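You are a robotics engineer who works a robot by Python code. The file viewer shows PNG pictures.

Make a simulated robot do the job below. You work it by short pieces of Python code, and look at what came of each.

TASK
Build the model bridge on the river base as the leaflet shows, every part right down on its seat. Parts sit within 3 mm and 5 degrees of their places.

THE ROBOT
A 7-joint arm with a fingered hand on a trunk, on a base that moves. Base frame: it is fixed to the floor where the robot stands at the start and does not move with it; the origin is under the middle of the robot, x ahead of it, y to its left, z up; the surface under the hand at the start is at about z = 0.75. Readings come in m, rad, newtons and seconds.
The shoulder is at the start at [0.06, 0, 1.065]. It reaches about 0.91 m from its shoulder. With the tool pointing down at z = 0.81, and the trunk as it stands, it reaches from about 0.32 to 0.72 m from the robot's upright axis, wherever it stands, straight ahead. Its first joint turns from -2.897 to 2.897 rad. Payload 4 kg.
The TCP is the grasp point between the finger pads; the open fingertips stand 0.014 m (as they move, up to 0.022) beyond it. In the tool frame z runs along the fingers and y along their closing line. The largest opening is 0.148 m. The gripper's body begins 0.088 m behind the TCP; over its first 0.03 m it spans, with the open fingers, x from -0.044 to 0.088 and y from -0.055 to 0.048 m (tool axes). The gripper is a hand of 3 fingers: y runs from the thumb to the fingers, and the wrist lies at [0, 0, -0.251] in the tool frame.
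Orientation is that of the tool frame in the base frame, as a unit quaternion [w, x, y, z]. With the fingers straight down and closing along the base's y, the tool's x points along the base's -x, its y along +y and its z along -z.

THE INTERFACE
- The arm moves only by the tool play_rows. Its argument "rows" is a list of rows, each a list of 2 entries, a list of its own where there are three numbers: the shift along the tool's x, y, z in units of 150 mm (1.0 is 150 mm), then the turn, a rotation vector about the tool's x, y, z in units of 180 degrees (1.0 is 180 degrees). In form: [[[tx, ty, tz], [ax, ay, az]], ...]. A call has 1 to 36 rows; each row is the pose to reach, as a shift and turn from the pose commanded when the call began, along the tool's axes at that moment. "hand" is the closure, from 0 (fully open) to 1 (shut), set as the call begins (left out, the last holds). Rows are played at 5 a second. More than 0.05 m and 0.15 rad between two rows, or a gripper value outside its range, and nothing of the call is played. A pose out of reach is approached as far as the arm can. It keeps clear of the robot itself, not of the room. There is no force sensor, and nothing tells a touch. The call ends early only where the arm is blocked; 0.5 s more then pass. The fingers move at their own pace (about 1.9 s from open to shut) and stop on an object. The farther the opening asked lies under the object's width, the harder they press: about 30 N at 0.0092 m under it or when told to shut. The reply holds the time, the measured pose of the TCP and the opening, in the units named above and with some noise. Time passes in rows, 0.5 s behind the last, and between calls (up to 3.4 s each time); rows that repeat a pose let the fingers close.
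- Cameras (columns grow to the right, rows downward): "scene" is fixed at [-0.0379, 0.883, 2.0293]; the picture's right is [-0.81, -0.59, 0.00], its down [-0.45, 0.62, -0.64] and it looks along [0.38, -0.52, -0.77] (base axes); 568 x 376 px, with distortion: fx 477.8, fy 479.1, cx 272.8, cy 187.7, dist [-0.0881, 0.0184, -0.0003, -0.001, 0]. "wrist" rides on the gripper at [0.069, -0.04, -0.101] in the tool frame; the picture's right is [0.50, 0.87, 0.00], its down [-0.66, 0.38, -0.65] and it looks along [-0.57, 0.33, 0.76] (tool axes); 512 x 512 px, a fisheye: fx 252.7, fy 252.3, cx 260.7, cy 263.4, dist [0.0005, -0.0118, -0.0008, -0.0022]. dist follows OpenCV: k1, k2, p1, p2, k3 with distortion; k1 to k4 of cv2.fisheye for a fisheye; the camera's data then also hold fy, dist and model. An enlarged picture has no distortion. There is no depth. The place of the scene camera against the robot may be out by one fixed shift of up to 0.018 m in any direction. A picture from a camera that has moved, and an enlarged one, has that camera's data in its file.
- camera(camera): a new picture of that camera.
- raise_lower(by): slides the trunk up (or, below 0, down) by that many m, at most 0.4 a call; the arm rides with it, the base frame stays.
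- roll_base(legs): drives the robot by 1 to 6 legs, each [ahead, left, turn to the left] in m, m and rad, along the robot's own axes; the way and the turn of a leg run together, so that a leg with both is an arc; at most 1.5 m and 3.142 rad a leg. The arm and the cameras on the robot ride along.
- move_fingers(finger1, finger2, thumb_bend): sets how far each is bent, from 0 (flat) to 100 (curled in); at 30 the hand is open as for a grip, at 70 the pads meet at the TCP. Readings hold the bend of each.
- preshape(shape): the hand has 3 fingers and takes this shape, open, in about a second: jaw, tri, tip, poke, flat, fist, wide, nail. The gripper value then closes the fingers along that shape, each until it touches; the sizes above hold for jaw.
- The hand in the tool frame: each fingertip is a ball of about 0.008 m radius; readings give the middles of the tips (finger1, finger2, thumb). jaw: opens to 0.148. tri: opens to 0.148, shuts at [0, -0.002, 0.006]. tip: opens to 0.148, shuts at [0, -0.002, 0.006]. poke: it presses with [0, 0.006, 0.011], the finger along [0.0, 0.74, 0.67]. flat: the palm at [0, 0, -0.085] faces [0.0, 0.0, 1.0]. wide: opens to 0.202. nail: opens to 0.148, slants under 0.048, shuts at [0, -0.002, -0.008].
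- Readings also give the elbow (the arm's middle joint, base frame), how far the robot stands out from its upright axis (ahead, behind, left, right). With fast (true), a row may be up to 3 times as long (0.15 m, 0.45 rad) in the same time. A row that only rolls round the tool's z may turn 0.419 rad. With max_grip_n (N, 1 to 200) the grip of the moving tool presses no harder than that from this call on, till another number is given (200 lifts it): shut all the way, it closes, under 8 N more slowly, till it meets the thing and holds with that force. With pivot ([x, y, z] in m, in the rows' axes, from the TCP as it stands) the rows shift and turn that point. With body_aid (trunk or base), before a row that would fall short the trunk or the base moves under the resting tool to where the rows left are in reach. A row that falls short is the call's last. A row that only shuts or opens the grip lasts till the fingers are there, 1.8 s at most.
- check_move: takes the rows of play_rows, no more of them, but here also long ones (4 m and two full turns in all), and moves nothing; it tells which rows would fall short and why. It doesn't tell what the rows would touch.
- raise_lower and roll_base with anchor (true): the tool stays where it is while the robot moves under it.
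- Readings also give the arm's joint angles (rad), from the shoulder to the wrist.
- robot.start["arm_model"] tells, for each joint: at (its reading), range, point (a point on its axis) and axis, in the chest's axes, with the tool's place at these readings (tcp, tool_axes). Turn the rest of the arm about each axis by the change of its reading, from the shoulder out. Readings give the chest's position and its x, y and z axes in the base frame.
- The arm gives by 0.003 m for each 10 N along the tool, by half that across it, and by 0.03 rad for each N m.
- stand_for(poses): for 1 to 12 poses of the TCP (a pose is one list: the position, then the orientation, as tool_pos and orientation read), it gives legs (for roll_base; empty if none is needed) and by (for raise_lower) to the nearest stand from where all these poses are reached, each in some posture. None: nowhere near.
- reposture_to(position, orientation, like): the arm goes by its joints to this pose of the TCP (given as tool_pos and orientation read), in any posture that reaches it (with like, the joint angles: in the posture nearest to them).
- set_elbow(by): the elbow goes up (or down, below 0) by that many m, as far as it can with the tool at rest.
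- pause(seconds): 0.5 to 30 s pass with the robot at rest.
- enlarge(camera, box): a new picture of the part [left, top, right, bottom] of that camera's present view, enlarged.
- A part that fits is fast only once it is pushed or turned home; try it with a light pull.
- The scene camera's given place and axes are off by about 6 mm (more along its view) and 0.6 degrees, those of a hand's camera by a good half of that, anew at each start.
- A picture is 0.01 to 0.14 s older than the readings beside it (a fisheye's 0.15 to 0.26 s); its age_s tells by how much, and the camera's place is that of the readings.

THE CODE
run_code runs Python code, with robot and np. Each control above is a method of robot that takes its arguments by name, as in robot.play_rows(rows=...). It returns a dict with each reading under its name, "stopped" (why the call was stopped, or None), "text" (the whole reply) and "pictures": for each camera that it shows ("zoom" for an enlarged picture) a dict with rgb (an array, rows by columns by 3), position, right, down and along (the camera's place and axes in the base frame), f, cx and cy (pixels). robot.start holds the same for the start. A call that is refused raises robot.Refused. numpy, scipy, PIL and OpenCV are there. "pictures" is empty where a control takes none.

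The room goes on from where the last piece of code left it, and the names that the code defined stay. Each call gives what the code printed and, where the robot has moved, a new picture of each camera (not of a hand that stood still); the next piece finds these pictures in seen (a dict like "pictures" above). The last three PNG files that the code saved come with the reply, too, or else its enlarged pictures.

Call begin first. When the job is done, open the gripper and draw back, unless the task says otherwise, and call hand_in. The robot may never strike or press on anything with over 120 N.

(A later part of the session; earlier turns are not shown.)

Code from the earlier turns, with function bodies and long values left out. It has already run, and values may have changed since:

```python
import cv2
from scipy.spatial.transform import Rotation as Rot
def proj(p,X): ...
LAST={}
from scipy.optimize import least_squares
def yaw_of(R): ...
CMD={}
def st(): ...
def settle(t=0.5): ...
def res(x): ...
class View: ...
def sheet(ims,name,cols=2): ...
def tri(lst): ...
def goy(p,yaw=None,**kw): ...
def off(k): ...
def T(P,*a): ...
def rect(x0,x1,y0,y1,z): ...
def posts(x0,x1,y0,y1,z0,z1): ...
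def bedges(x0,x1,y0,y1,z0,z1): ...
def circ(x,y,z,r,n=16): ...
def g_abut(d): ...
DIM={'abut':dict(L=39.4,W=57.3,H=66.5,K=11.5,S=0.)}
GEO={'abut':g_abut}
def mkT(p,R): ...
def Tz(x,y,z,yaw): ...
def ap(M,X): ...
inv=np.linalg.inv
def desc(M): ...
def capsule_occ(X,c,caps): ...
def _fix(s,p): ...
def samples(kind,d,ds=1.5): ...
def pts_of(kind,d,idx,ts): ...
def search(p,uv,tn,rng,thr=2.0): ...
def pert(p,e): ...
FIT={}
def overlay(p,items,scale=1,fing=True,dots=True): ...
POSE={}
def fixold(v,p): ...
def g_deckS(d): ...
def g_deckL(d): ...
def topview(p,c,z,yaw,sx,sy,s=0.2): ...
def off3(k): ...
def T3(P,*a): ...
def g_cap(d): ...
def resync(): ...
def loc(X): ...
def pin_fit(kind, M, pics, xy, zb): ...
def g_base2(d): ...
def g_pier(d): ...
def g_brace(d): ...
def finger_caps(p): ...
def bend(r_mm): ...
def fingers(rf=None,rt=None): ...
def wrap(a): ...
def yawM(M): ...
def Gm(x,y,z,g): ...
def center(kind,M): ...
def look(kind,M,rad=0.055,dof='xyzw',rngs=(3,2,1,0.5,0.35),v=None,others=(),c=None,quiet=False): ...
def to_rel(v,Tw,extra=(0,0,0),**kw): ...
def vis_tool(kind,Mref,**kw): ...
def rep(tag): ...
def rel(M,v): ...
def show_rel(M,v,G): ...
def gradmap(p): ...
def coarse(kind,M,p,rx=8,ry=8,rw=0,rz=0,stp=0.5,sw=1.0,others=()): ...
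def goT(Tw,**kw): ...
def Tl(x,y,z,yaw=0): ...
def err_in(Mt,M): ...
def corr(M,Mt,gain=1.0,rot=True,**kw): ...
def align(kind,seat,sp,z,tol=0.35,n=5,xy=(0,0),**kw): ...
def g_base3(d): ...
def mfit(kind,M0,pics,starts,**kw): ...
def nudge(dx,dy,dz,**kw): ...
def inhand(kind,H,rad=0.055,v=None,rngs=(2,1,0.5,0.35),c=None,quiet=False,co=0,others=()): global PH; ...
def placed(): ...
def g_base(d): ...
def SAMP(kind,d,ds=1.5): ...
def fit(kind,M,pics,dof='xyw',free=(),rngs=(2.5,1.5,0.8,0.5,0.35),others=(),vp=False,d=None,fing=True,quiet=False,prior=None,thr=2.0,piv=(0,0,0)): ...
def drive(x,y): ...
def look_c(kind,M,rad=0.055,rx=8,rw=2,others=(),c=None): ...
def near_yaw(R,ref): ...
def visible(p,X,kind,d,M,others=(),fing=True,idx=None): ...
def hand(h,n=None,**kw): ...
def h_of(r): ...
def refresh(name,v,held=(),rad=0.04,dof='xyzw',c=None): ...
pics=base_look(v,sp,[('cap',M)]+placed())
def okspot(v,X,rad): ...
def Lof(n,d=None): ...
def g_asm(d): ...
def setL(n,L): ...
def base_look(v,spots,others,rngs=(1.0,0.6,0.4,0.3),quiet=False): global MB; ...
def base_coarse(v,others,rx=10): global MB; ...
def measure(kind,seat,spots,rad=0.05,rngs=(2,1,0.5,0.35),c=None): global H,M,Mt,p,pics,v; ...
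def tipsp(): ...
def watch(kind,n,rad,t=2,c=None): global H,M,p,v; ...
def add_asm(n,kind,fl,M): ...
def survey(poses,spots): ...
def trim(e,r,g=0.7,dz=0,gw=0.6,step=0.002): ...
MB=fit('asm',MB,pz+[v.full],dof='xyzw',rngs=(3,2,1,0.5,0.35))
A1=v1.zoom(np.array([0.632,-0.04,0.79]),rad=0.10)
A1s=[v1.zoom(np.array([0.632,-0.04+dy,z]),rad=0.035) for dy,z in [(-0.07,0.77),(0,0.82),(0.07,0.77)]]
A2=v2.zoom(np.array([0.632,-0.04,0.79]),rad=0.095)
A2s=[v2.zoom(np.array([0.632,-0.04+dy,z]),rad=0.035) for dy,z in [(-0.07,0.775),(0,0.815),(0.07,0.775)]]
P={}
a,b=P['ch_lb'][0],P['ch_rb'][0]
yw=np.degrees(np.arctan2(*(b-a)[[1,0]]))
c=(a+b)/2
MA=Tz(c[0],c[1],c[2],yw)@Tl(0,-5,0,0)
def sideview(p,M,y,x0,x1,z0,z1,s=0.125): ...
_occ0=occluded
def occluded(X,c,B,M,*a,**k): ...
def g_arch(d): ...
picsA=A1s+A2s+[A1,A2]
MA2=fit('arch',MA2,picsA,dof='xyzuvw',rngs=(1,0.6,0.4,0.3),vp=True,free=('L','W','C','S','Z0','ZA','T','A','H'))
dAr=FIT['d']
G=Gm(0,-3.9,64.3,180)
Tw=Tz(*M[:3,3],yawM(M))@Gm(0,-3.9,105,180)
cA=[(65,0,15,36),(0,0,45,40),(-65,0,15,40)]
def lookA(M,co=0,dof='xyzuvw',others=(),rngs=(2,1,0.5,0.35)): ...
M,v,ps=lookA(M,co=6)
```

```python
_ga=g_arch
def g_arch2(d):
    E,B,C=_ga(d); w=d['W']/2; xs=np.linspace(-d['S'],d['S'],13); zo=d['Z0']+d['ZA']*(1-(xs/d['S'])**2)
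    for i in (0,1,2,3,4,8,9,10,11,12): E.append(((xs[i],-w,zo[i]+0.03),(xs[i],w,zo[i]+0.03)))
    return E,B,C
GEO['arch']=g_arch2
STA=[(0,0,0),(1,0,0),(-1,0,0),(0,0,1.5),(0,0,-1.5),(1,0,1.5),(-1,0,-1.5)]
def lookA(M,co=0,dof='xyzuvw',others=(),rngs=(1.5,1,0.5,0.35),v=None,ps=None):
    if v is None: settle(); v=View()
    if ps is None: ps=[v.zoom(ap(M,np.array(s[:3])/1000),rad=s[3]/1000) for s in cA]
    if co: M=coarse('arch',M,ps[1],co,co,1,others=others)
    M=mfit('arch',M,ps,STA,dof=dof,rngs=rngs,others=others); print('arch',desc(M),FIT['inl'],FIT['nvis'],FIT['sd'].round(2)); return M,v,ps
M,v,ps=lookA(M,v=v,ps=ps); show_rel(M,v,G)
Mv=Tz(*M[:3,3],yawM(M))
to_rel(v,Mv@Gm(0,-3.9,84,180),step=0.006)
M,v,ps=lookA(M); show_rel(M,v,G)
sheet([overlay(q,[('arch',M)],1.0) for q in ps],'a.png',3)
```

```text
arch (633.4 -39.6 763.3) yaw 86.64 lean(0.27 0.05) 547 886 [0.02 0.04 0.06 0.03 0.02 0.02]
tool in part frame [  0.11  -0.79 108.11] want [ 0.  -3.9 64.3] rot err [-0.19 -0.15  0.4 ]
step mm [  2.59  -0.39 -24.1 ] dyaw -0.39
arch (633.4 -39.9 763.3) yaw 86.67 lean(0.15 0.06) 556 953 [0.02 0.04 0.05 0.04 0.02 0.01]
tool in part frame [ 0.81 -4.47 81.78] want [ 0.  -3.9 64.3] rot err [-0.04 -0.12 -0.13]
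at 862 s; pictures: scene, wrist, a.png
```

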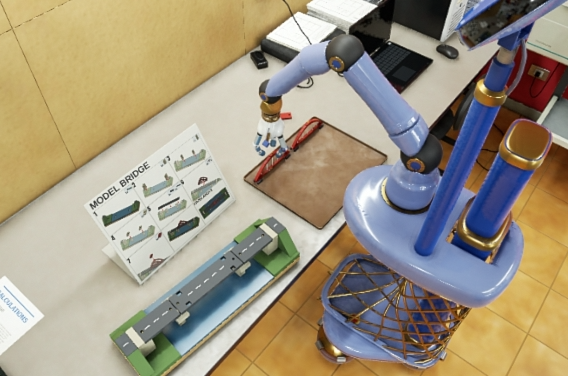

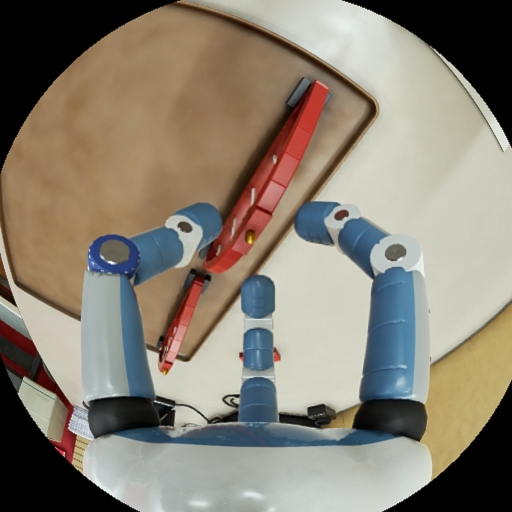

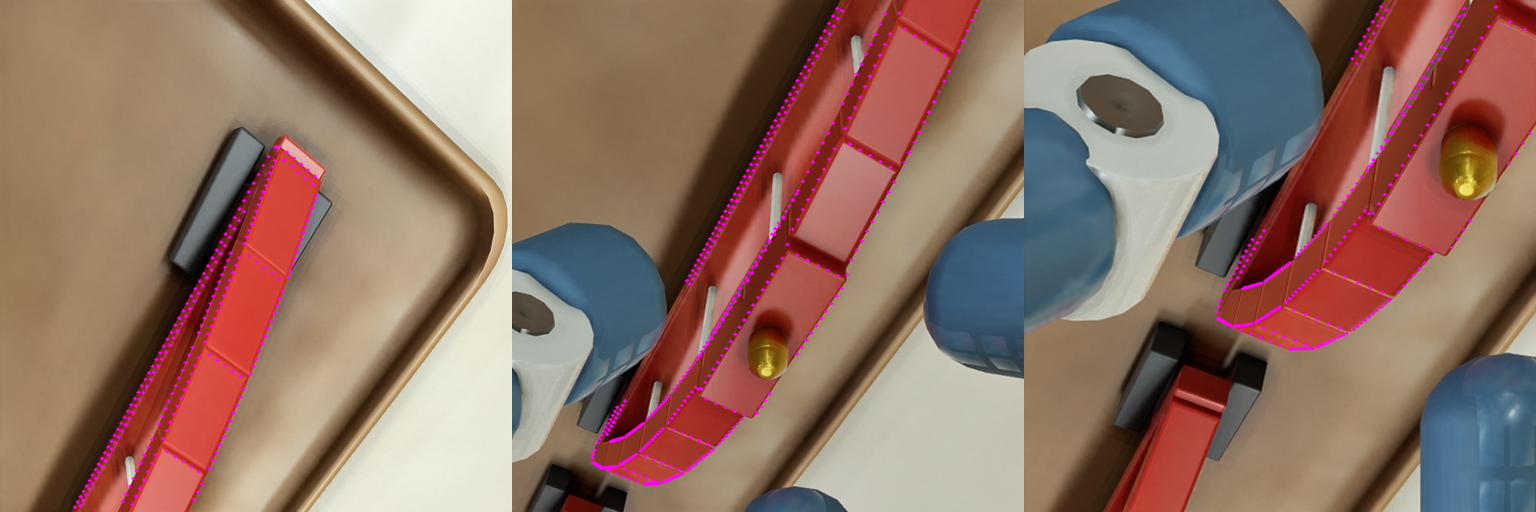

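```python
psA_top=ps
best=None
for s in [(0,0,0),(1.0,0,0),(1.8,0,0),(1.0,0,1.2),(1.8,0,1.2),(1.8,0,2)]:
    Mq=fit('arch',M@Tl(*s),ps,dof='xyzuvw',rngs=(0.8,0.5,0.35),quiet=True)
    print(s,desc(Mq),FIT['inl'],FIT['nvis'],round(float(np.exp(-(FIT['r']/0.15)**2).sum()),1))
pe=v.zoom(ap(M,np.array([80,0,10])/1000),rad=0.018); pc=v.zoom(ap(M,np.array([0,0,64])/1000),rad=0.022); pf=v.zoom(ap(M,np.array([-70,0,20])/1000),rad=0.025)
sheet([pe,pc,pf]+[overlay(q,[('arch',M)],1.0) for q in (pe,pc,pf)],'a.png',3)
```

```text
(0, 0, 0) (633.5 -39.9 763.3) yaw 86.67 lean(0.14 0.06) 552 950 482.4
(1.0, 0, 0) (633.2 -39.0 764.3) yaw 86.75 lean(0.18 0.12) 555 947 477.7
(1.8, 0, 0) (633.2 -38.9 764.2) yaw 86.70 lean(0.19 0.55) 538 944 471.3
(1.0, 0, 1.2) (633.2 -39.0 764.3) yaw 86.76 lean(0.18 0.11) 552 949 477.8
(1.8, 0, 1.2) (633.2 -38.9 764.2) yaw 86.70 lean(0.19 0.55) 532 944 468.1
(1.8, 0, 2) (633.2 -38.7 764.6) yaw 86.75 lean(0.16 0.21) 504 947 450.6
at 862 s; pictures: a.png
```

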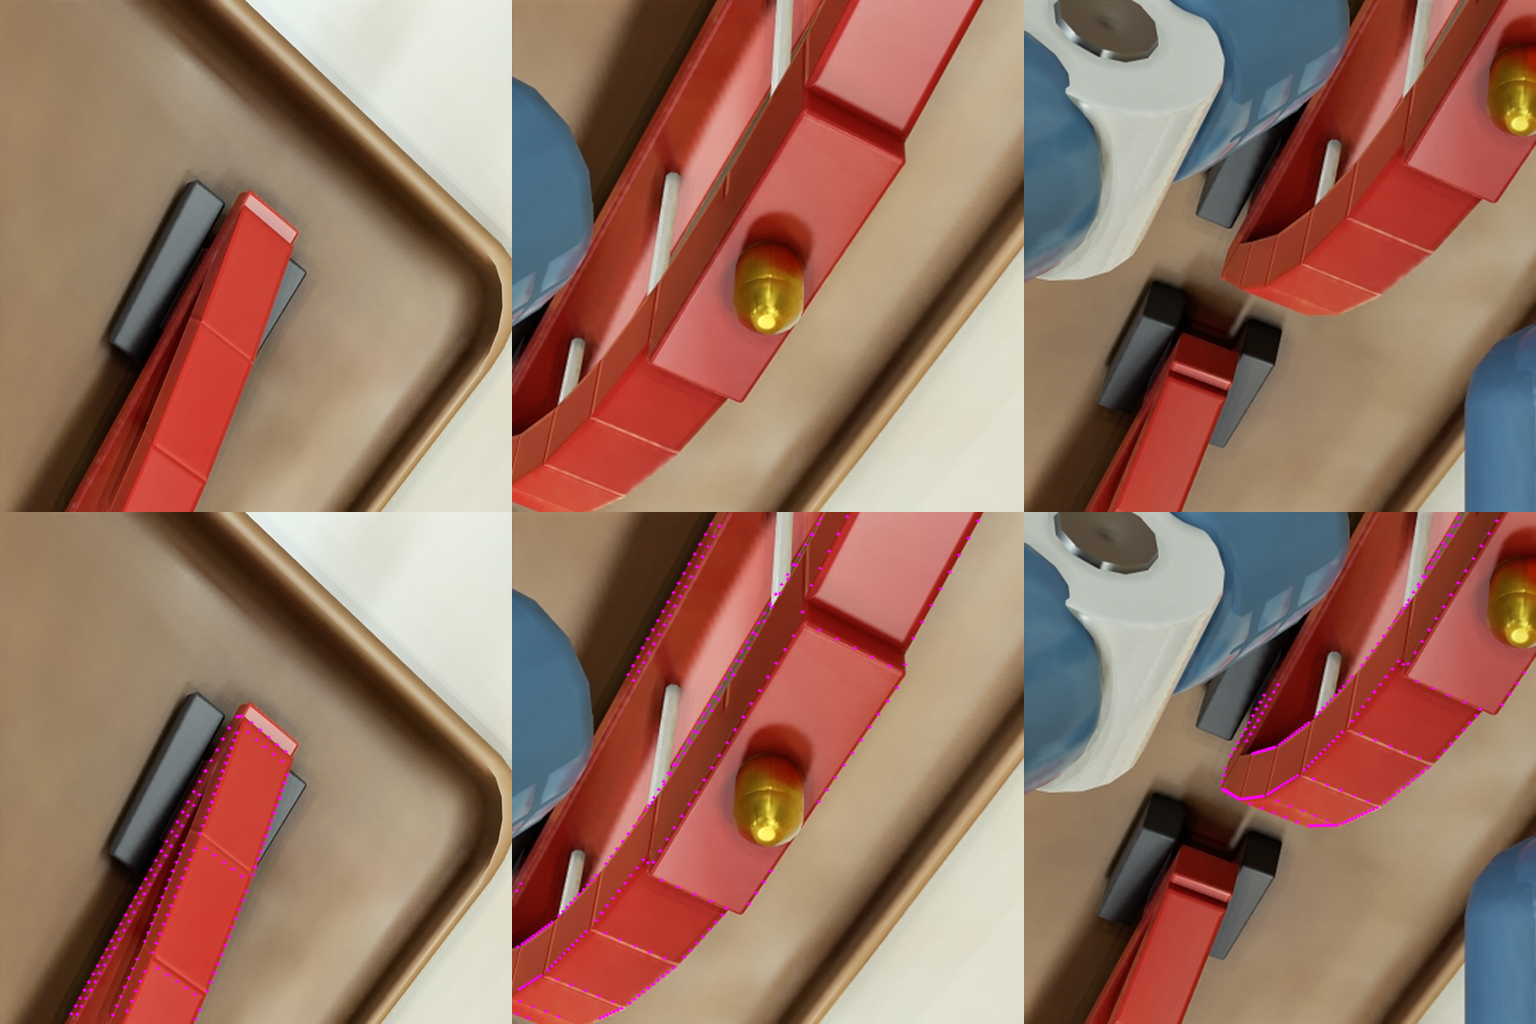

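```python
d=DIM['arch']; zo=lambda x: d['Z0']+d['ZA']*(1-(x/d['S'])**2)
C_=[(pe,(247,192),(91.3,5,6.15)),(pe,(299,233),(91.3,-5,6.15)),(pe,(202,321),(75,5,zo(75))),(pe,(251,359),(75,-5,zo(75))),(pe,(154,446),(60,5,zo(60))),(pe,(206,482),(60,-5,zo(60))),
(pc,(294,113),(15,5,64.6)),(pc,(393,158),(15,-5,64.6)),(pc,(140,360),(-15,5,64.6)),(pc,(229,402),(-15,-5,64.6)),(pc,(82,418),(-30,5,zo(30))),(pc,(165,452),(-30,-5,zo(30))),(pc,(34,465),(-45,5,zo(45))),(pc,(111,496),(-45,-5,zo(45)))]
def pnp(M,C_,w=(1,1,1,1,1,1)):
    def mk(x): return M@mkT(x[:3]/1000,Rot.from_rotvec(np.radians(x[3:])).as_matrix())
    def f_(x): return np.r_[np.concatenate([proj(q,ap(mk(x),np.array([X])/1000))[0]-uv for q,uv,X in C_]),x*np.array(w)*0.1]
    s=least_squares(f_,np.zeros(6)); print(s.x.round(2),s.fun[:-6].reshape(-1,2).round(1).tolist()); return mk(s.x)
Mp=pnp(M,C_); print(desc(Mp))
Mp2=pnp(Tz(*M[:3,3],yawM(M)),C_,w=(1,1,1,100,100,1)); print(desc(Mp2))
allp=picsA+[pe,pc,pf]+psA_top
Mj=fit('arch',Mp2,[pe,pc,pf]+psA_top,dof='xyzuvw',rngs=(0.6,0.4,0.3))
sheet([overlay(q,[('arch',Mj)],1.0) for q in (pe,pc,pf)],'a.png',3)
```

```text
[ 1.15  0.46  1.32  0.28 -0.31  0.15] [[-0.2, -0.7], [-1.5, 1.9], [-2.0, -0.8], [2.7, 2.9], [-2.8, -2.8], [1.0, 0.3], [-1.6, -4.1], [4.3, 3.8], [-4.7, 2.8], [2.4, 2.0], [-2.8, -1.9], [2.8, 0.4], [-1.8, -2.8], [3.5, -1.2]]
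(633.1 -38.8 764.6) yaw 86.82 lean(0.41 -0.27)
[ 1.12  0.21  1.38  0.15 -0.16  0.22] [[0.1, 0.1], [-1.1, 2.4], [-1.8, -0.7], [2.9, 2.9], [-2.8, -3.1], [1.1, 0.0], [-2.2, -5.2], [3.8, 3.0], [-5.1, 2.5], [2.2, 1.9], [-2.7, -1.7], [3.0, 0.9], [-1.3, -2.1], [4.0, -0.4]]
(633.3 -38.8 764.6) yaw 86.89 lean(0.14 -0.17)
arch (633.2 -39.0 764.4) yaw 86.77 lean(0.16 0.07) | pts 1236/1575 inl 957 med 0.066 sd [0.01 0.03 0.03 0.03 0.01 0.01] {}
at 862 s; pictures: a.png
```

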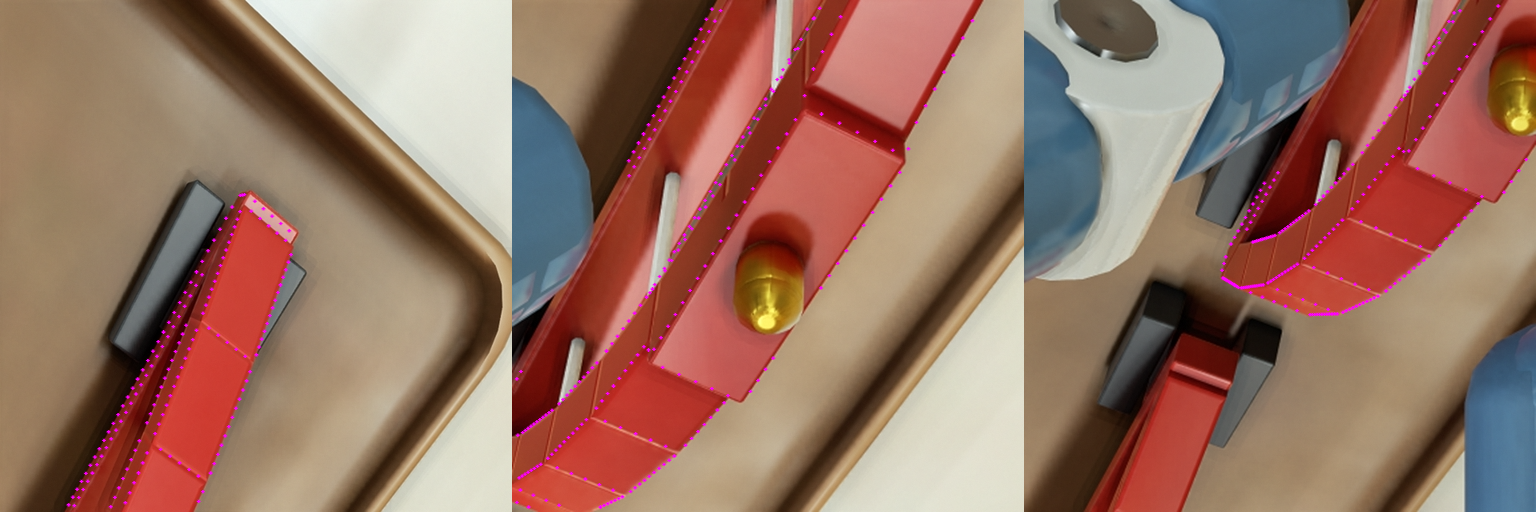

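```python
def g_arch3(d):
    E,B,C=_ga(d); w=d['W']/2; xs=np.linspace(-d['S'],d['S'],13); zo=d['Z0']+d['ZA']*(1-(xs/d['S'])**2); l=d['L']/2; a=d['A']/2
    for rep_ in range(3):
        for i in (2,3,4,8,9,10,11): E.append(((xs[i],-w,zo[i]+0.03),(xs[i],w,zo[i]+0.03)))
        E+=[((l,-w,d['C']),(l,w,d['C'])),((-a,-w,d['H']),(-a,w,d['H'])),((d['LE'],-w,8.2),(d['LE'],w,8.2))]
    return E,B,C
GEO['arch']=g_arch3; DIM['arch'].update(LE=89.3,W=9.7,A=29.5)
Mj=fit('arch',Mp2,[pe,pc,pf]+psA_top[:1]+A1s+A2s,dof='xyzuvw',rngs=(1.0,0.6,0.4,0.3),vp=True)
Mj=fit('arch',Mj,FIT['ps'],dof='xyzuvw',rngs=(0.5,0.4,0.3),vp=True,free=('W','C','S','Z0','ZA','T','A','H','LE'))
DIM['arch']={k:float(x) for k,x in FIT['d'].items()}
for s in [(0,0,0),(-1.0,0,-1.2),(1.0,0,1.2),(-2,0,-2)]:
    Mq=fit('arch',Mp2@Tl(*s),psA_top,dof='xyzuvw',rngs=(1.5,1,0.5,0.35),quiet=True)
    print(s,desc(Mq),FIT['inl'],FIT['nvis'],round(float(np.exp(-(FIT['r']/0.15)**2).sum()),1))
STA=[(0,0,0),(1,0,1.2),(-1,0,-1.2)]
M,v,ps=lookA(Mp2,v=v,ps=psA_top); show_rel(M,v,G)
Mv=Tz(*M[:3,3],yawM(M))
to_rel(v,Mv@Gm(0,-3.9,70,180),step=0.004)
M,v,ps=lookA(M); show_rel(M,v,G)
Mv=Tz(*M[:3,3],yawM(M))
to_rel(v,Mv@G,step=0.003)
M,v,ps=lookA(M); show_rel(M,v,G)
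sheet([overlay(q,[('arch',M)],1.0) for q in ps],'a.png',3)
```

```text
arch (633.0 -38.4 764.9) yaw 86.91 lean(0.35 -0.31) | pts 2613/2832 inl 2010 med 0.065 sd [0.26 0.26 0.24 0.04 0.04 0.04] {}
arch (633.1 -38.3 764.8) yaw 86.88 lean(0.26 -0.17) | pts 2698/2860 inl 2288 med 0.044 sd [0.26 0.26 0.25 0.04 0.05 0.03] {'W': 9.81, 'C': 6.41, 'S': 89.64, 'Z0': 7.95, 'ZA': 55.05, 'T': 9.76, 'A': 29.71, 'H': 64.87, 'LE': 89.63}
(0, 0, 0) (633.1 -38.7 764.6) yaw 86.77 lean(0.16 0.03) 711 1102 639.6
(-1.0, 0, -1.2) (633.2 -39.9 763.2) yaw 86.66 lean(0.42 0.21) 650 1106 560.2
(1.0, 0, 1.2) (633.1 -38.7 764.6) yaw 86.77 lean(0.15 0.03) 715 1102 641.9
(-2, 0, -2) (633.2 -39.9 763.2) yaw 86.66 lean(0.42 0.21) 652 1106 560.3
arch (633.1 -38.7 764.6) yaw 86.77 lean(0.15 0.03) 715 1102 [0.02 0.02 0.03 0.02 0.02 0.01]
tool in part frame [-0.41 -4.91 80.43] want [ 0.  -3.9 64.3] rot err [-0.04 -0.1  -0.23]
step mm [ -1.2    0.42 -10.42] dyaw 0.23
arch (634.0 -38.1 764.0) yaw 86.76 lean(0.10 0.01) 742 1177 [0.01 0.02 0.03 0.02 0.02 0.01]
tool in part frame [ 0.43 -3.16 69.37] want [ 0.  -3.9 64.3] rot err [-0.03 -0.12 -0.21]
step mm [ 0.6  -0.49 -5.07] dyaw 0.21
arch (633.3 -38.4 764.4) yaw 86.69 lean(0.17 0.06) 717 1184 [0.01 0.02 0.03 0.02 0.02 0.01]
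tool in part frame [ 0.04 -4.41 64.21] want [ 0.  -3.9 64.3] rot err [-0.03 -0.09  0.29]
at 865 s; pictures: scene, wrist, a.png
```

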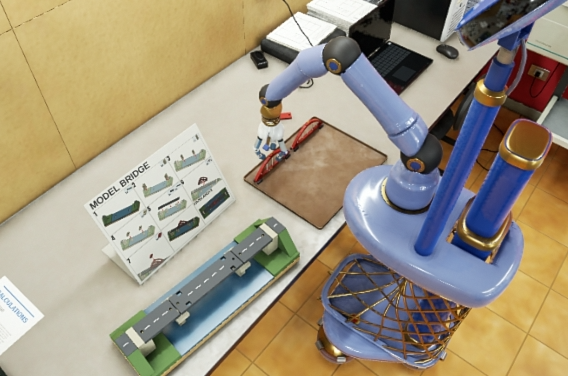

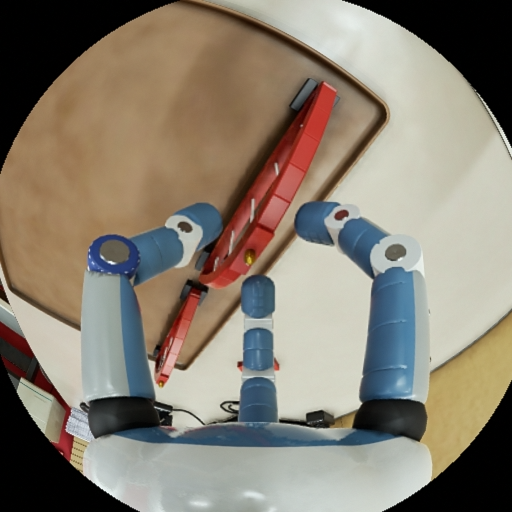

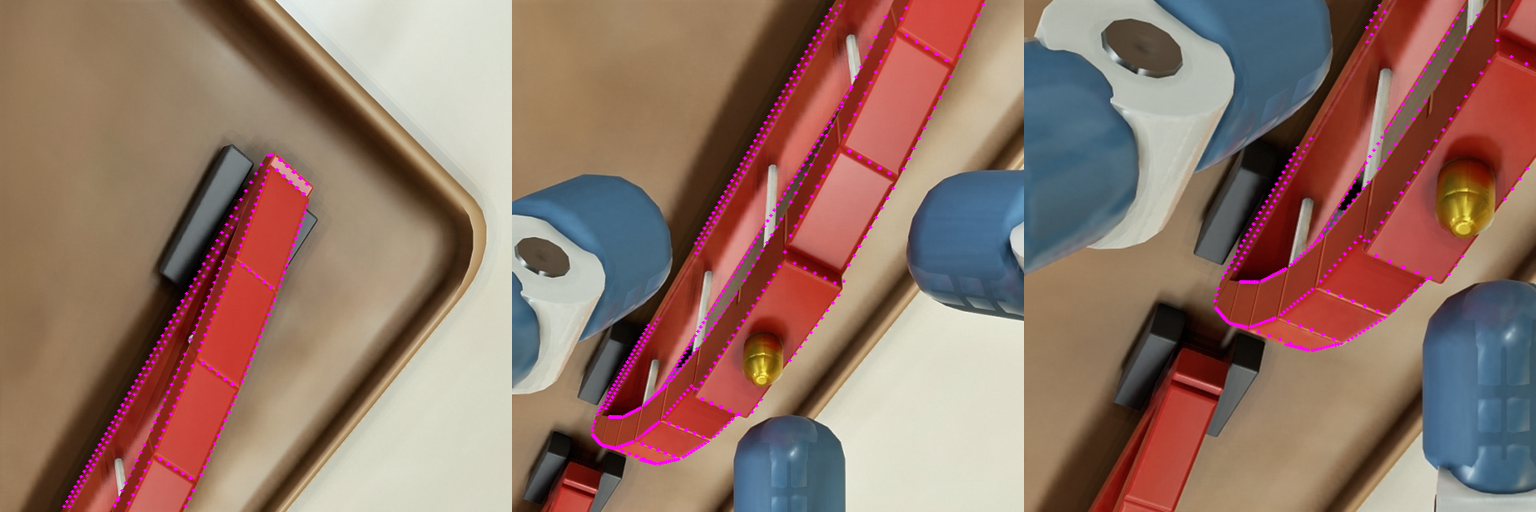

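```python
POSE['arch1']=M.copy()
def inh(H,others=(),rngs=(1.5,1,0.5,0.35),starts=STA,t=0.5,quiet=False):
    settle(t); v=View(); Tt=mkT(v.p,v.R); M0=Tt@H
    ps=[v.zoom(ap(M0,np.array(s[:3])/1000),rad=s[3]/1000) for s in cA]
    M=mfit('arch',M0,ps,starts,dof='xyzuvw',rngs=rngs,others=others); Hn=inv(Tt)@M; Tq=inv(Hn)
    if not quiet: print(desc(M),'| tool in part',(Tq[:3,3]*1000).round(2),np.degrees(Rot.from_matrix(Tq[:3,:3]@G[:3,:3].T).as_rotvec()).round(2),(ap(Tq,np.array(LAST['fingertips']))*1000).round(1).tolist(),FIT['inl'],FIT['nvis'])
    return Hn,M,v,ps
H=inv(mkT(v.p,v.R))@M
hand(h_of(19.5),max_grip_n=8); H,M,v,ps=inh(H)
hand(h_of(14.5),max_grip_n=8); H,M,v,ps=inh(H,rngs=(2.5,1.5,1,0.5,0.35))
sheet([overlay(q,[('arch',M)],1.0) for q in ps],'a.png',3)
```

```text
tips [[16.1, 9.1, 6.1], [-16.0, 9.0, 5.9], [0.3, -18.6, 6.3]] w 0.022
(633.4 -38.6 764.4) yaw 87.10 lean(0.15 0.06) | tool in part [ 0.19 -4.36 64.23] [-0.02 -0.09 -0.13] [[16.3, -13.5, 58.2], [-15.8, -13.3, 58.3], [0.5, 14.2, 57.9]] 567 875
tips [[7.9, 5.9, 3.4], [-7.0, 4.7, 3.8], [-0.7, -16.3, 6.2]] w 0.0149
(633.8 -38.4 764.2) yaw 86.84 lean(-1.09 -0.80) | tool in part [ 1.06 -5.31 64.23] [1.18 0.84 0.14] [[9.9, -10.6, 59.1], [-7.0, -10.4, 60.4], [0.2, 11.1, 58.4]] 549 794
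at 871 s; pictures: scene, wrist, a.png
```

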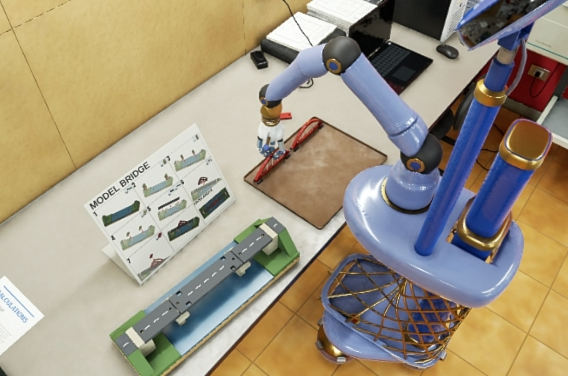

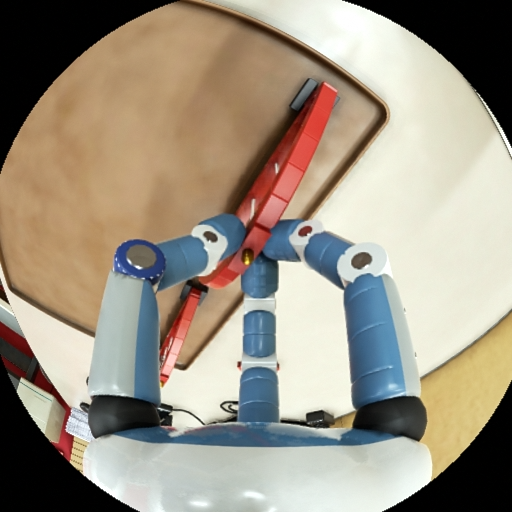

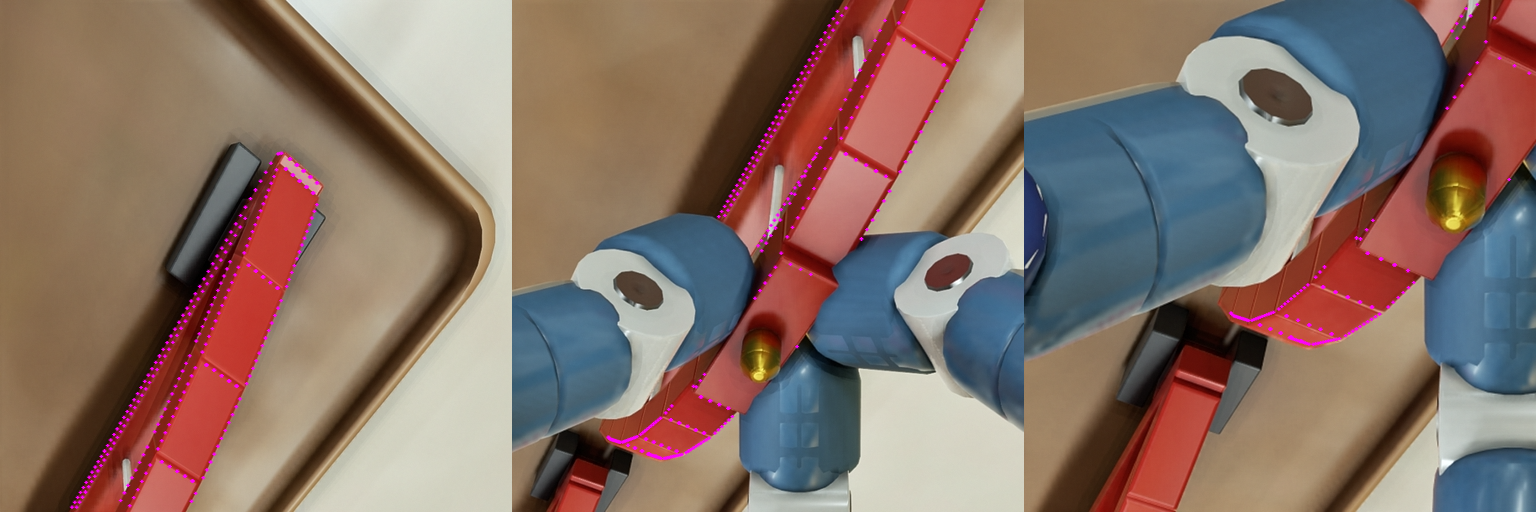

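```python
H,M,v,ps=inh(H,t=1.5)
Mt=Tz(*M[:3,3],yawM(M))
nudge(0,0,4,step=0.002)
H,M,v,ps=inh(H,rngs=(2.5,1.5,1,0.5,0.35))
sheet([overlay(q,[('arch',M)],1.0) for q in ps],'a.png',3)
```

```text
(633.8 -38.4 764.2) yaw 86.87 lean(-1.12 -0.79) | tool in part [ 1.03 -5.27 64.2 ] [1.2  0.83 0.11] [[9.9, -10.5, 59.1], [-7.0, -10.4, 60.4], [0.2, 11.2, 58.4]] 550 797
(634.1 -36.4 769.1) yaw 86.74 lean(-1.41 -1.02) | tool in part [ 1.07 -5.3  64.18] [1.43 1.06 0.23] [[9.9, -10.5, 59.0], [-7.0, -10.4, 60.4], [0.2, 11.1, 58.4]] 546 791
at 874 s; pictures: scene, wrist, a.png
```

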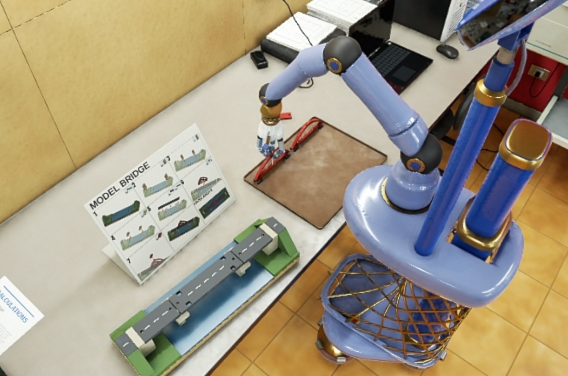

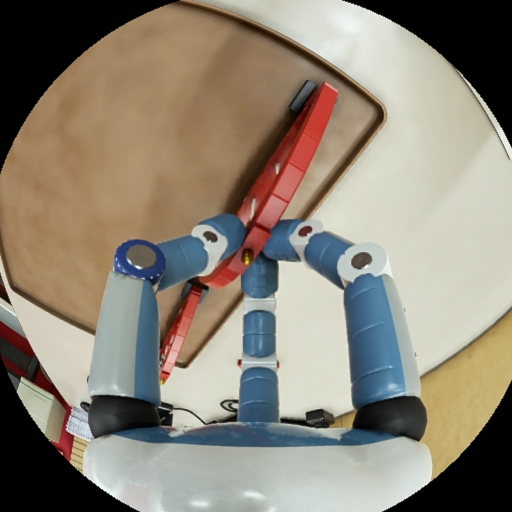

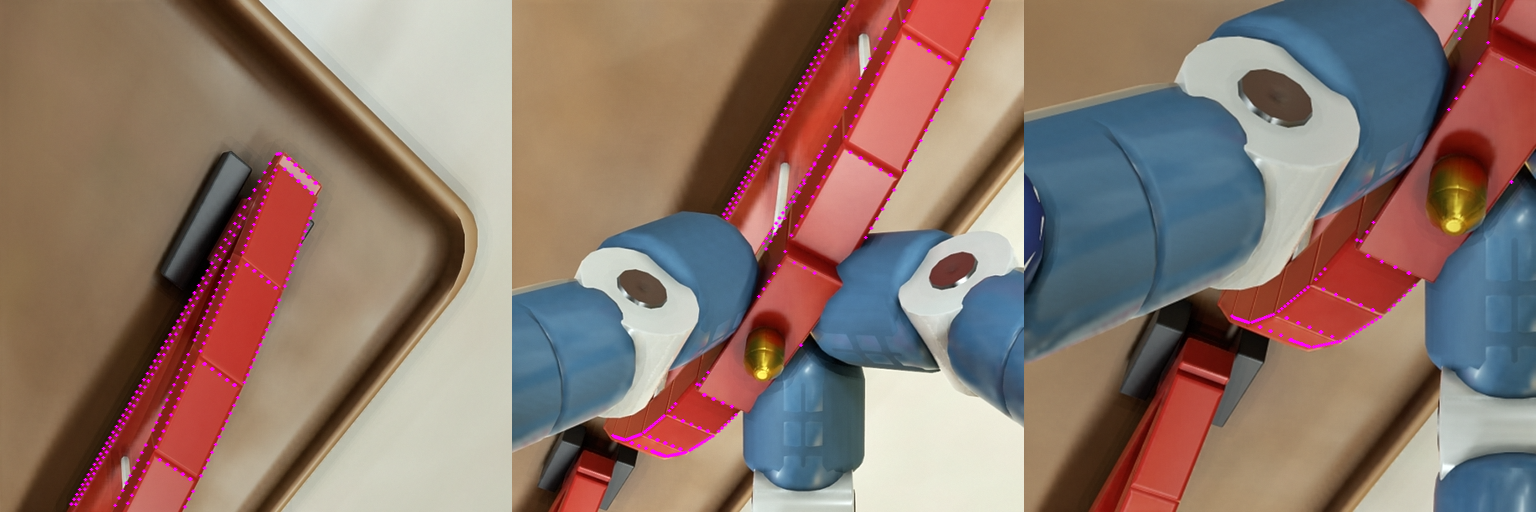

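```python
nudge(0,0,18,step=0.003)
H,M,v,ps=inh(H,rngs=(2.5,1.5,1,0.5,0.35))
H,M,v,ps=inh(H,t=2)
pe=v.zoom(ap(M,np.array([80,0,5])/1000),rad=0.018)
sheet([overlay(q,[('arch',M)],1.0) for q in ps+[pe]],'a.png',2)
```

```text
(635.9 -39.0 786.6) yaw 86.75 lean(-1.50 -1.01) | tool in part [ 1.07 -5.34 64.17] [1.54 1.05 0.28] [[9.9, -10.6, 59.0], [-7.0, -10.5, 60.4], [0.2, 11.1, 58.4]] 546 792
(635.9 -39.0 786.6) yaw 86.75 lean(-1.50 -1.02) | tool in part [ 1.07 -5.34 64.17] [1.54 1.05 0.28] [[9.9, -10.6, 59.0], [-7.0, -10.5, 60.4], [0.2, 11.1, 58.4]] 543 790
at 878 s; pictures: scene, wrist, a.png
```

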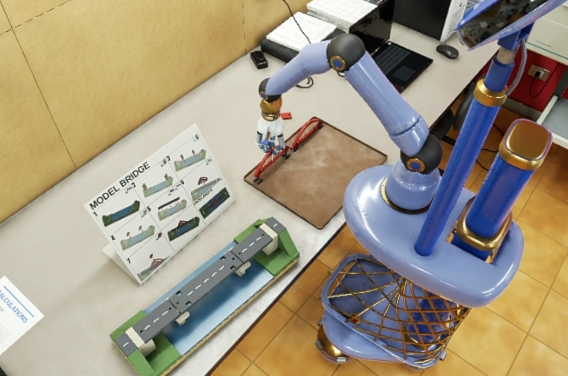

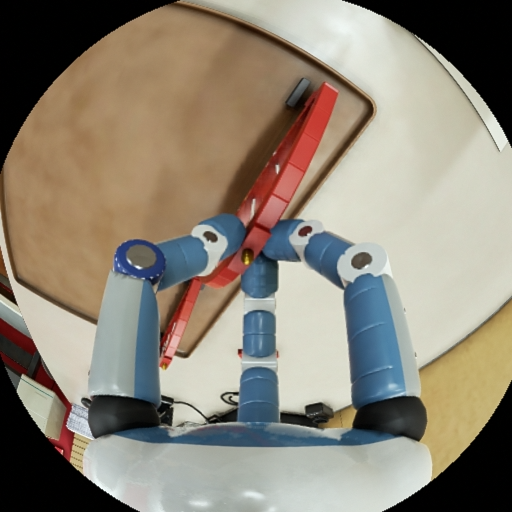

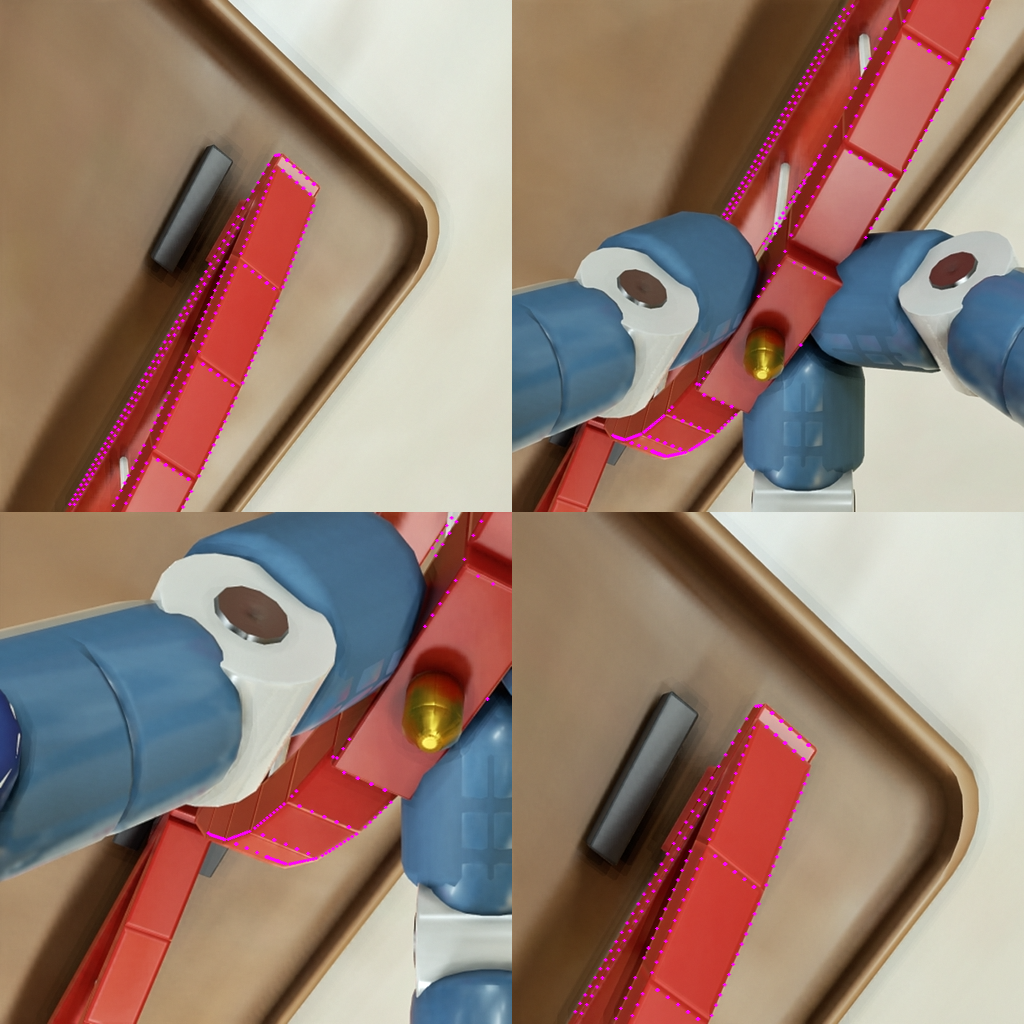

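```python
goy((CMD['p'][0],CMD['p'][1],0.92),step=0.012)
goy((0.565,-0.04,0.995),-97,step=0.015)
H,M,v,ps=inh(H)
drive(0.02,-0.03); drive(0.02,0.35)
H,M,v,ps=inh(H)
base_coarse(v,[('arch',M)],rx=14)
sheet([overlay(v.full,[('asm',MB),('arch',M)],2.2)],'a.png',1)
```

```text
(562.3 -38.6 930.3) yaw 82.29 lean(-1.76 0.12) | tool in part [ 0.18 -5.56 63.64] [1.92 0.3  0.5 ] [[9.1, -10.7, 58.5], [-7.8, -10.7, 59.7], [-0.7, 10.9, 58.0]] 609 791
robot [0.0238, -0.0338, 0.013] tool [0.4897 0.0055 0.9945] -97.18758168261026
robot [0.0161, 0.3482, 0.019] tool [0.4853 0.3847 0.9945] -96.79759436580446
(481.8 385.0 930.6) yaw 82.74 lean(-1.81 0.04) | tool in part [ 0.27 -5.61 63.7 ] [2.02 0.4  0.47] [[9.2, -10.8, 58.6], [-7.7, -10.7, 59.8], [-0.6, 10.9, 58.1]] 505 786
asm (475.5 473.6 752.9) yaw 80.84 lean(0.00 0.00) | pts 1069/1114 inl 510 med 0.155 sd [0.04 0.09 0.16 0.02] {}
at 889 s; pictures: scene, wrist, a.png
```

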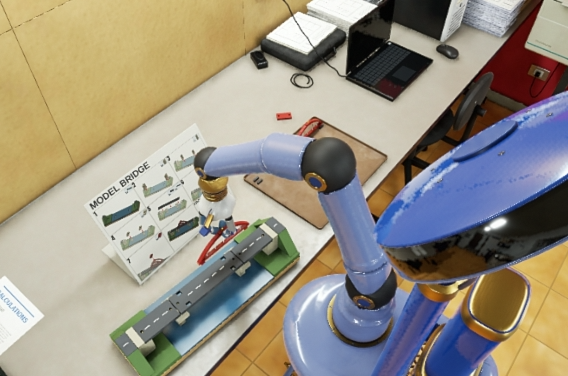

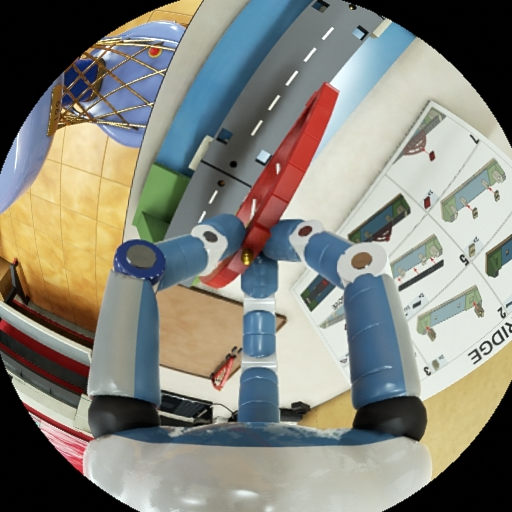

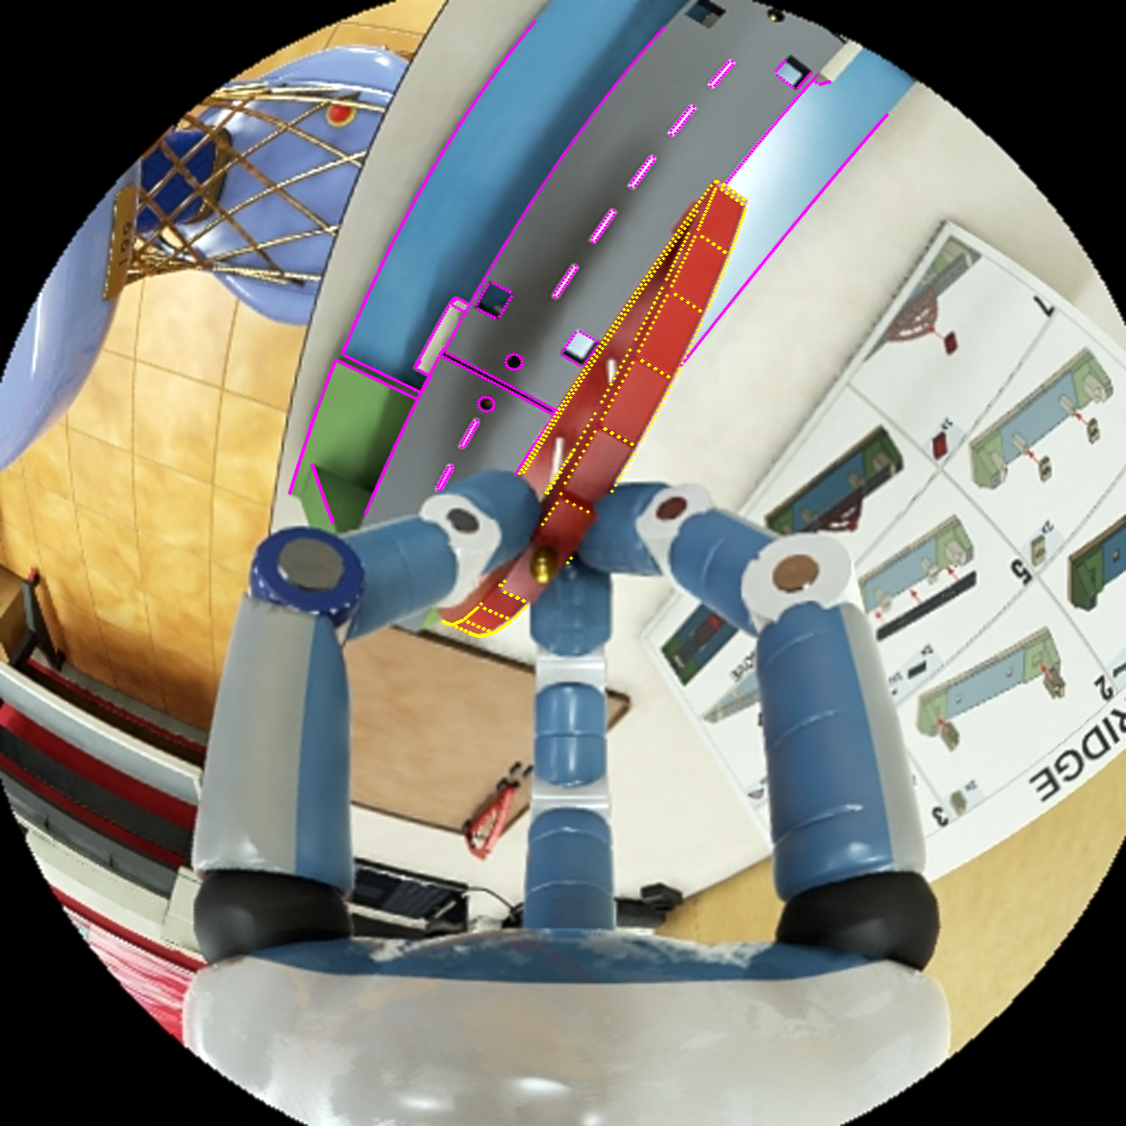

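```python
MD=MB@Lof('deckL',DIM['asm'])
dspots=[(78,0,12,34),(0,0,12,42),(-78,5,12,40)]
def deck_look(v,others,rngs=(2.5,1.5,0.8,0.5,0.35),spots=None):
    global MD
    pics=[v.zoom(ap(MD,np.array(s[:3])/1000),rad=s[3]/1000) for s in (spots or dspots)]
    M0=Tz(*MD[:3,3],yawM(MD))
    MD=mfit('deckL',M0,pics,[(0,0,0),(0.8,0.8,0),(-0.8,-0.8,0)],dof='xyzuvw',prior=[10,10,10,0.3,0.3,10],rngs=rngs,others=others)
    return pics
OTH=[]
def measA(ys,rngs=(1.5,1,0.5,0.35)):
    global H,M,v,ps,pics,Mt
    H0=H
    H,M,v,ps=inh(H,quiet=True,rngs=rngs,others=[('deckL',MD)]); f1=(FIT['inl'],FIT['nvis'])
    pics=deck_look(v,[('arch',M)]+[(k,MD@L) for k,L in OTH]); f2=(FIT['inl'],FIT['nvis'])
    Mt=MD@Tl(0,ys,12,0); e,r=err_in(Mt,M); D=inv(H0)@H
    pg=np.array([[78,0,-9],[-78,0,-9]])/1000; ep=(ap(inv(Mt)@M,pg)-pg)*1000
    print('err mm',e.round(2),'deg',r.round(2),'| pegs',ep.round(2).tolist(),'| slip',(D[:3,3]*1000).round(2),np.degrees(Rot.from_matrix(D[:3,:3]).as_rotvec()).round(2),'| fits',f1,f2,'| deck',desc(MD),'| lag',((v.p-CMD['p'])*1000).round(1))
    return e,r,ep
Mt=MD@Tl(0,-21,12,0)
corr(M,Mt@Tl(0,0,55,0),step=0.012); goT(mkT(CMD['p'],CMD['R']))
e,r,ep=measA(-21)
corr(M,Mt@Tl(0,0,28,0),step=0.006); goT(mkT(CMD['p'],CMD['R']))
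e,r,ep=measA(-21)
sheet([overlay(q,[('deckL',MD),('arch',M)],1.0) for q in pics+ps],'a.png',3)
```

```text
err mm [ 0.52  0.42 53.5 ] deg [ 0.15  0.11 -0.08] | pegs [[0.5, 0.34, 53.36], [0.5, 0.55, 53.65]] | slip [ 0.01 -0.08 -0.02] [-0.13 -0.04 -0.06] | fits (531, 784) (394, 423) | deck (475.8 473.8 848.7) yaw 81.00 lean(-0.33 -0.12) | lag [-1.  -0.  -1.6]
err mm [ 0.78 -1.61 28.78] deg [ 0.05  0.16 -0.08] | pegs [[0.76, -1.71, 28.56], [0.76, -1.5, 29.01]] | slip [ 0.01 -0.08  0.  ] [-0.02 -0.01  0.01] | fits (549, 784) (373, 408) | deck (475.8 474.0 848.6) yaw 81.03 lean(-0.22 -0.20) | lag [ 1.1  0.7 -0.9]
at 894 s; pictures: scene, wrist, a.png
```

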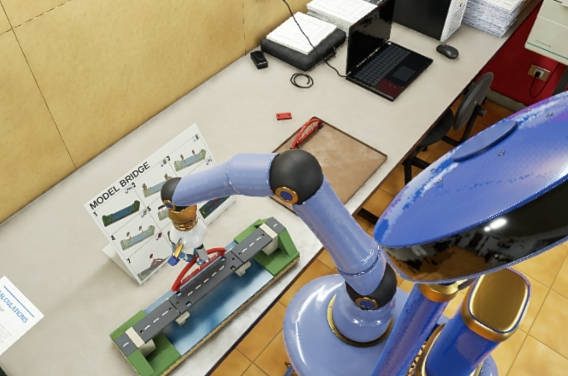

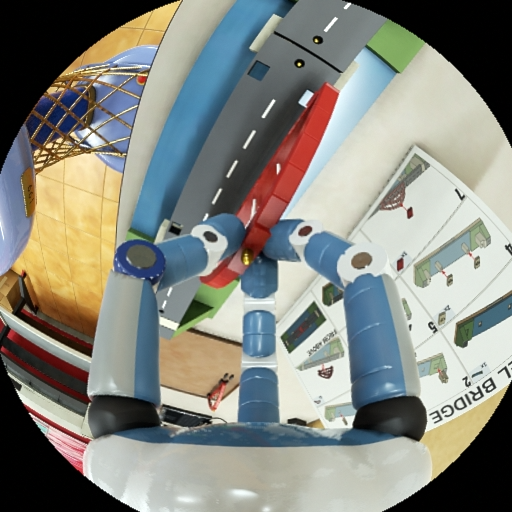

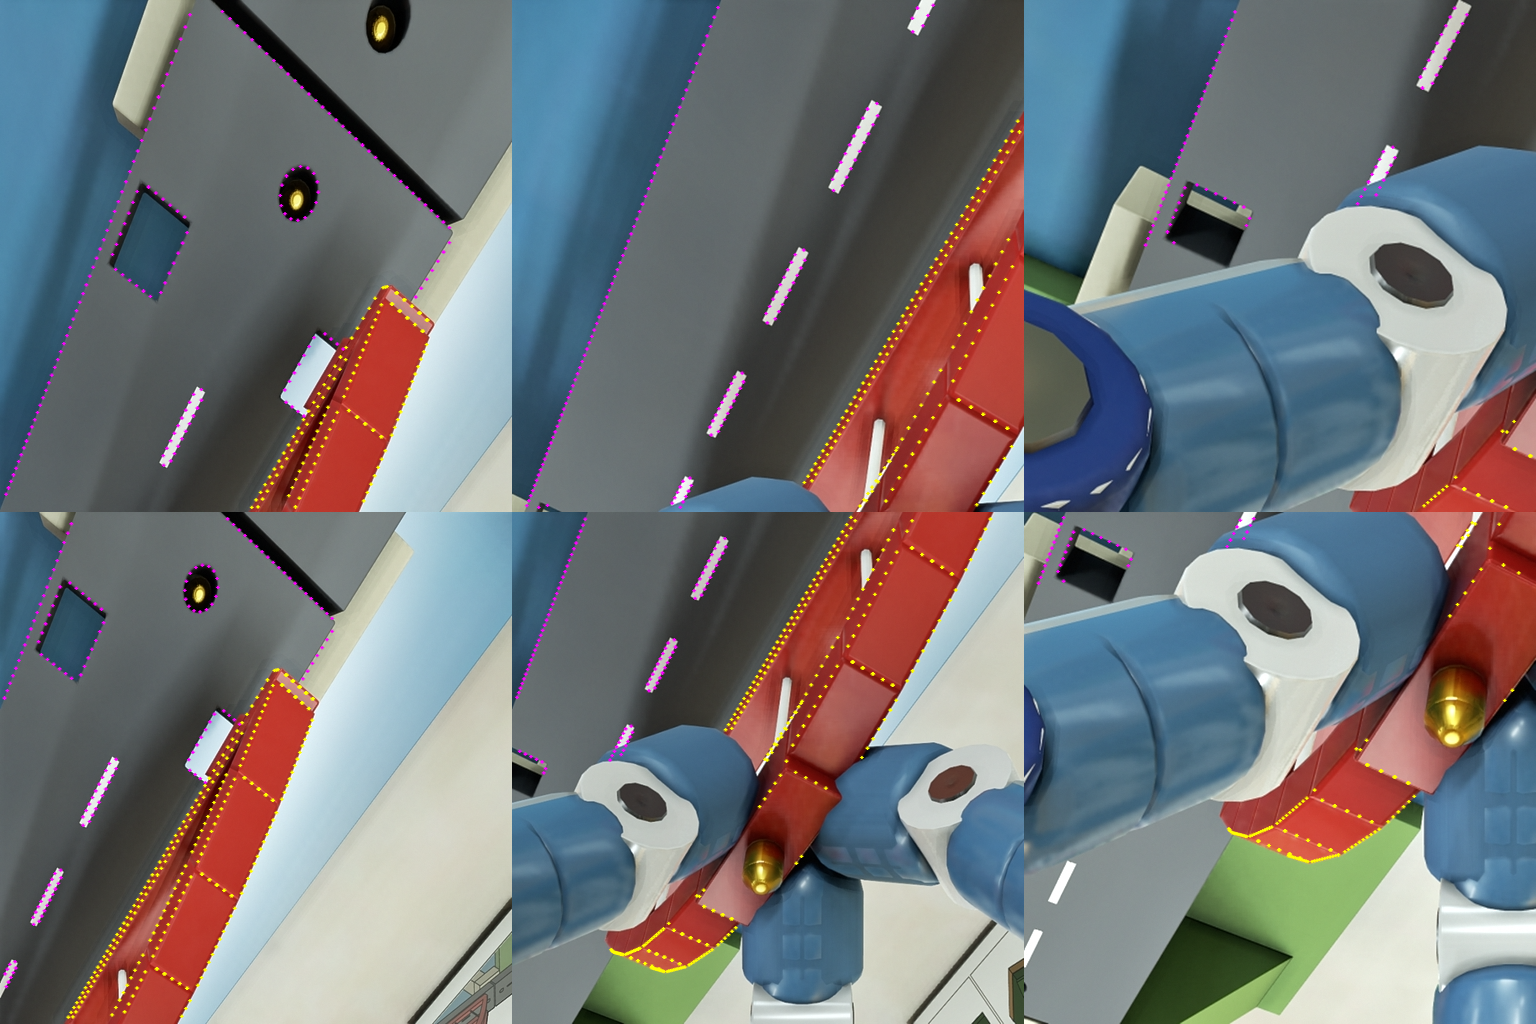

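```python
trim(e,r,0.7,-(e[2]-19),step=0.004)
e,r,ep=measA(-21)
trim(e,r,0.7,-(e[2]-14))
e,r,ep=measA(-21)
if np.abs(ep[:,:2]).max()>0.6:
    trim(e,r,0.6,-(e[2]-13))
    e,r,ep=measA(-21)
pe=v.zoom(ap(Mt,np.array([78,3,0])/1000),rad=0.015)
sheet([cv2.resize(pe['rgb'],(768,768)),overlay(pe,[('deckL',MD),('arch',M)],1.5)],'a.png',2)
```

```text
err mm [-0.36  0.75 19.24] deg [-0.22 -0.09 -0.09] | pegs [[-0.35, 0.59, 19.36], [-0.35, 0.85, 19.12]] | slip [ 0.01 -0.02  0.01] [-0.01  0.01 -0.01] | fits (559, 786) (334, 370) | deck (476.3 474.6 848.6) yaw 81.04 lean(0.05 0.04) | lag [ 0.4  1.1 -0.7]
err mm [-0.33 -0.24 14.07] deg [-0.02  0.16 -0.07] | pegs [[-0.35, -0.33, 13.85], [-0.35, -0.15, 14.28]] | slip [ 0.   -0.01  0.01] [-0.01  0.    0.  ] | fits (562, 786) (330, 374) | deck (476.3 473.8 848.4) yaw 81.00 lean(-0.19 -0.18) | lag [ 0.6 -0.2 -0.8]
at 897 s; pictures: scene, wrist, a.png
```

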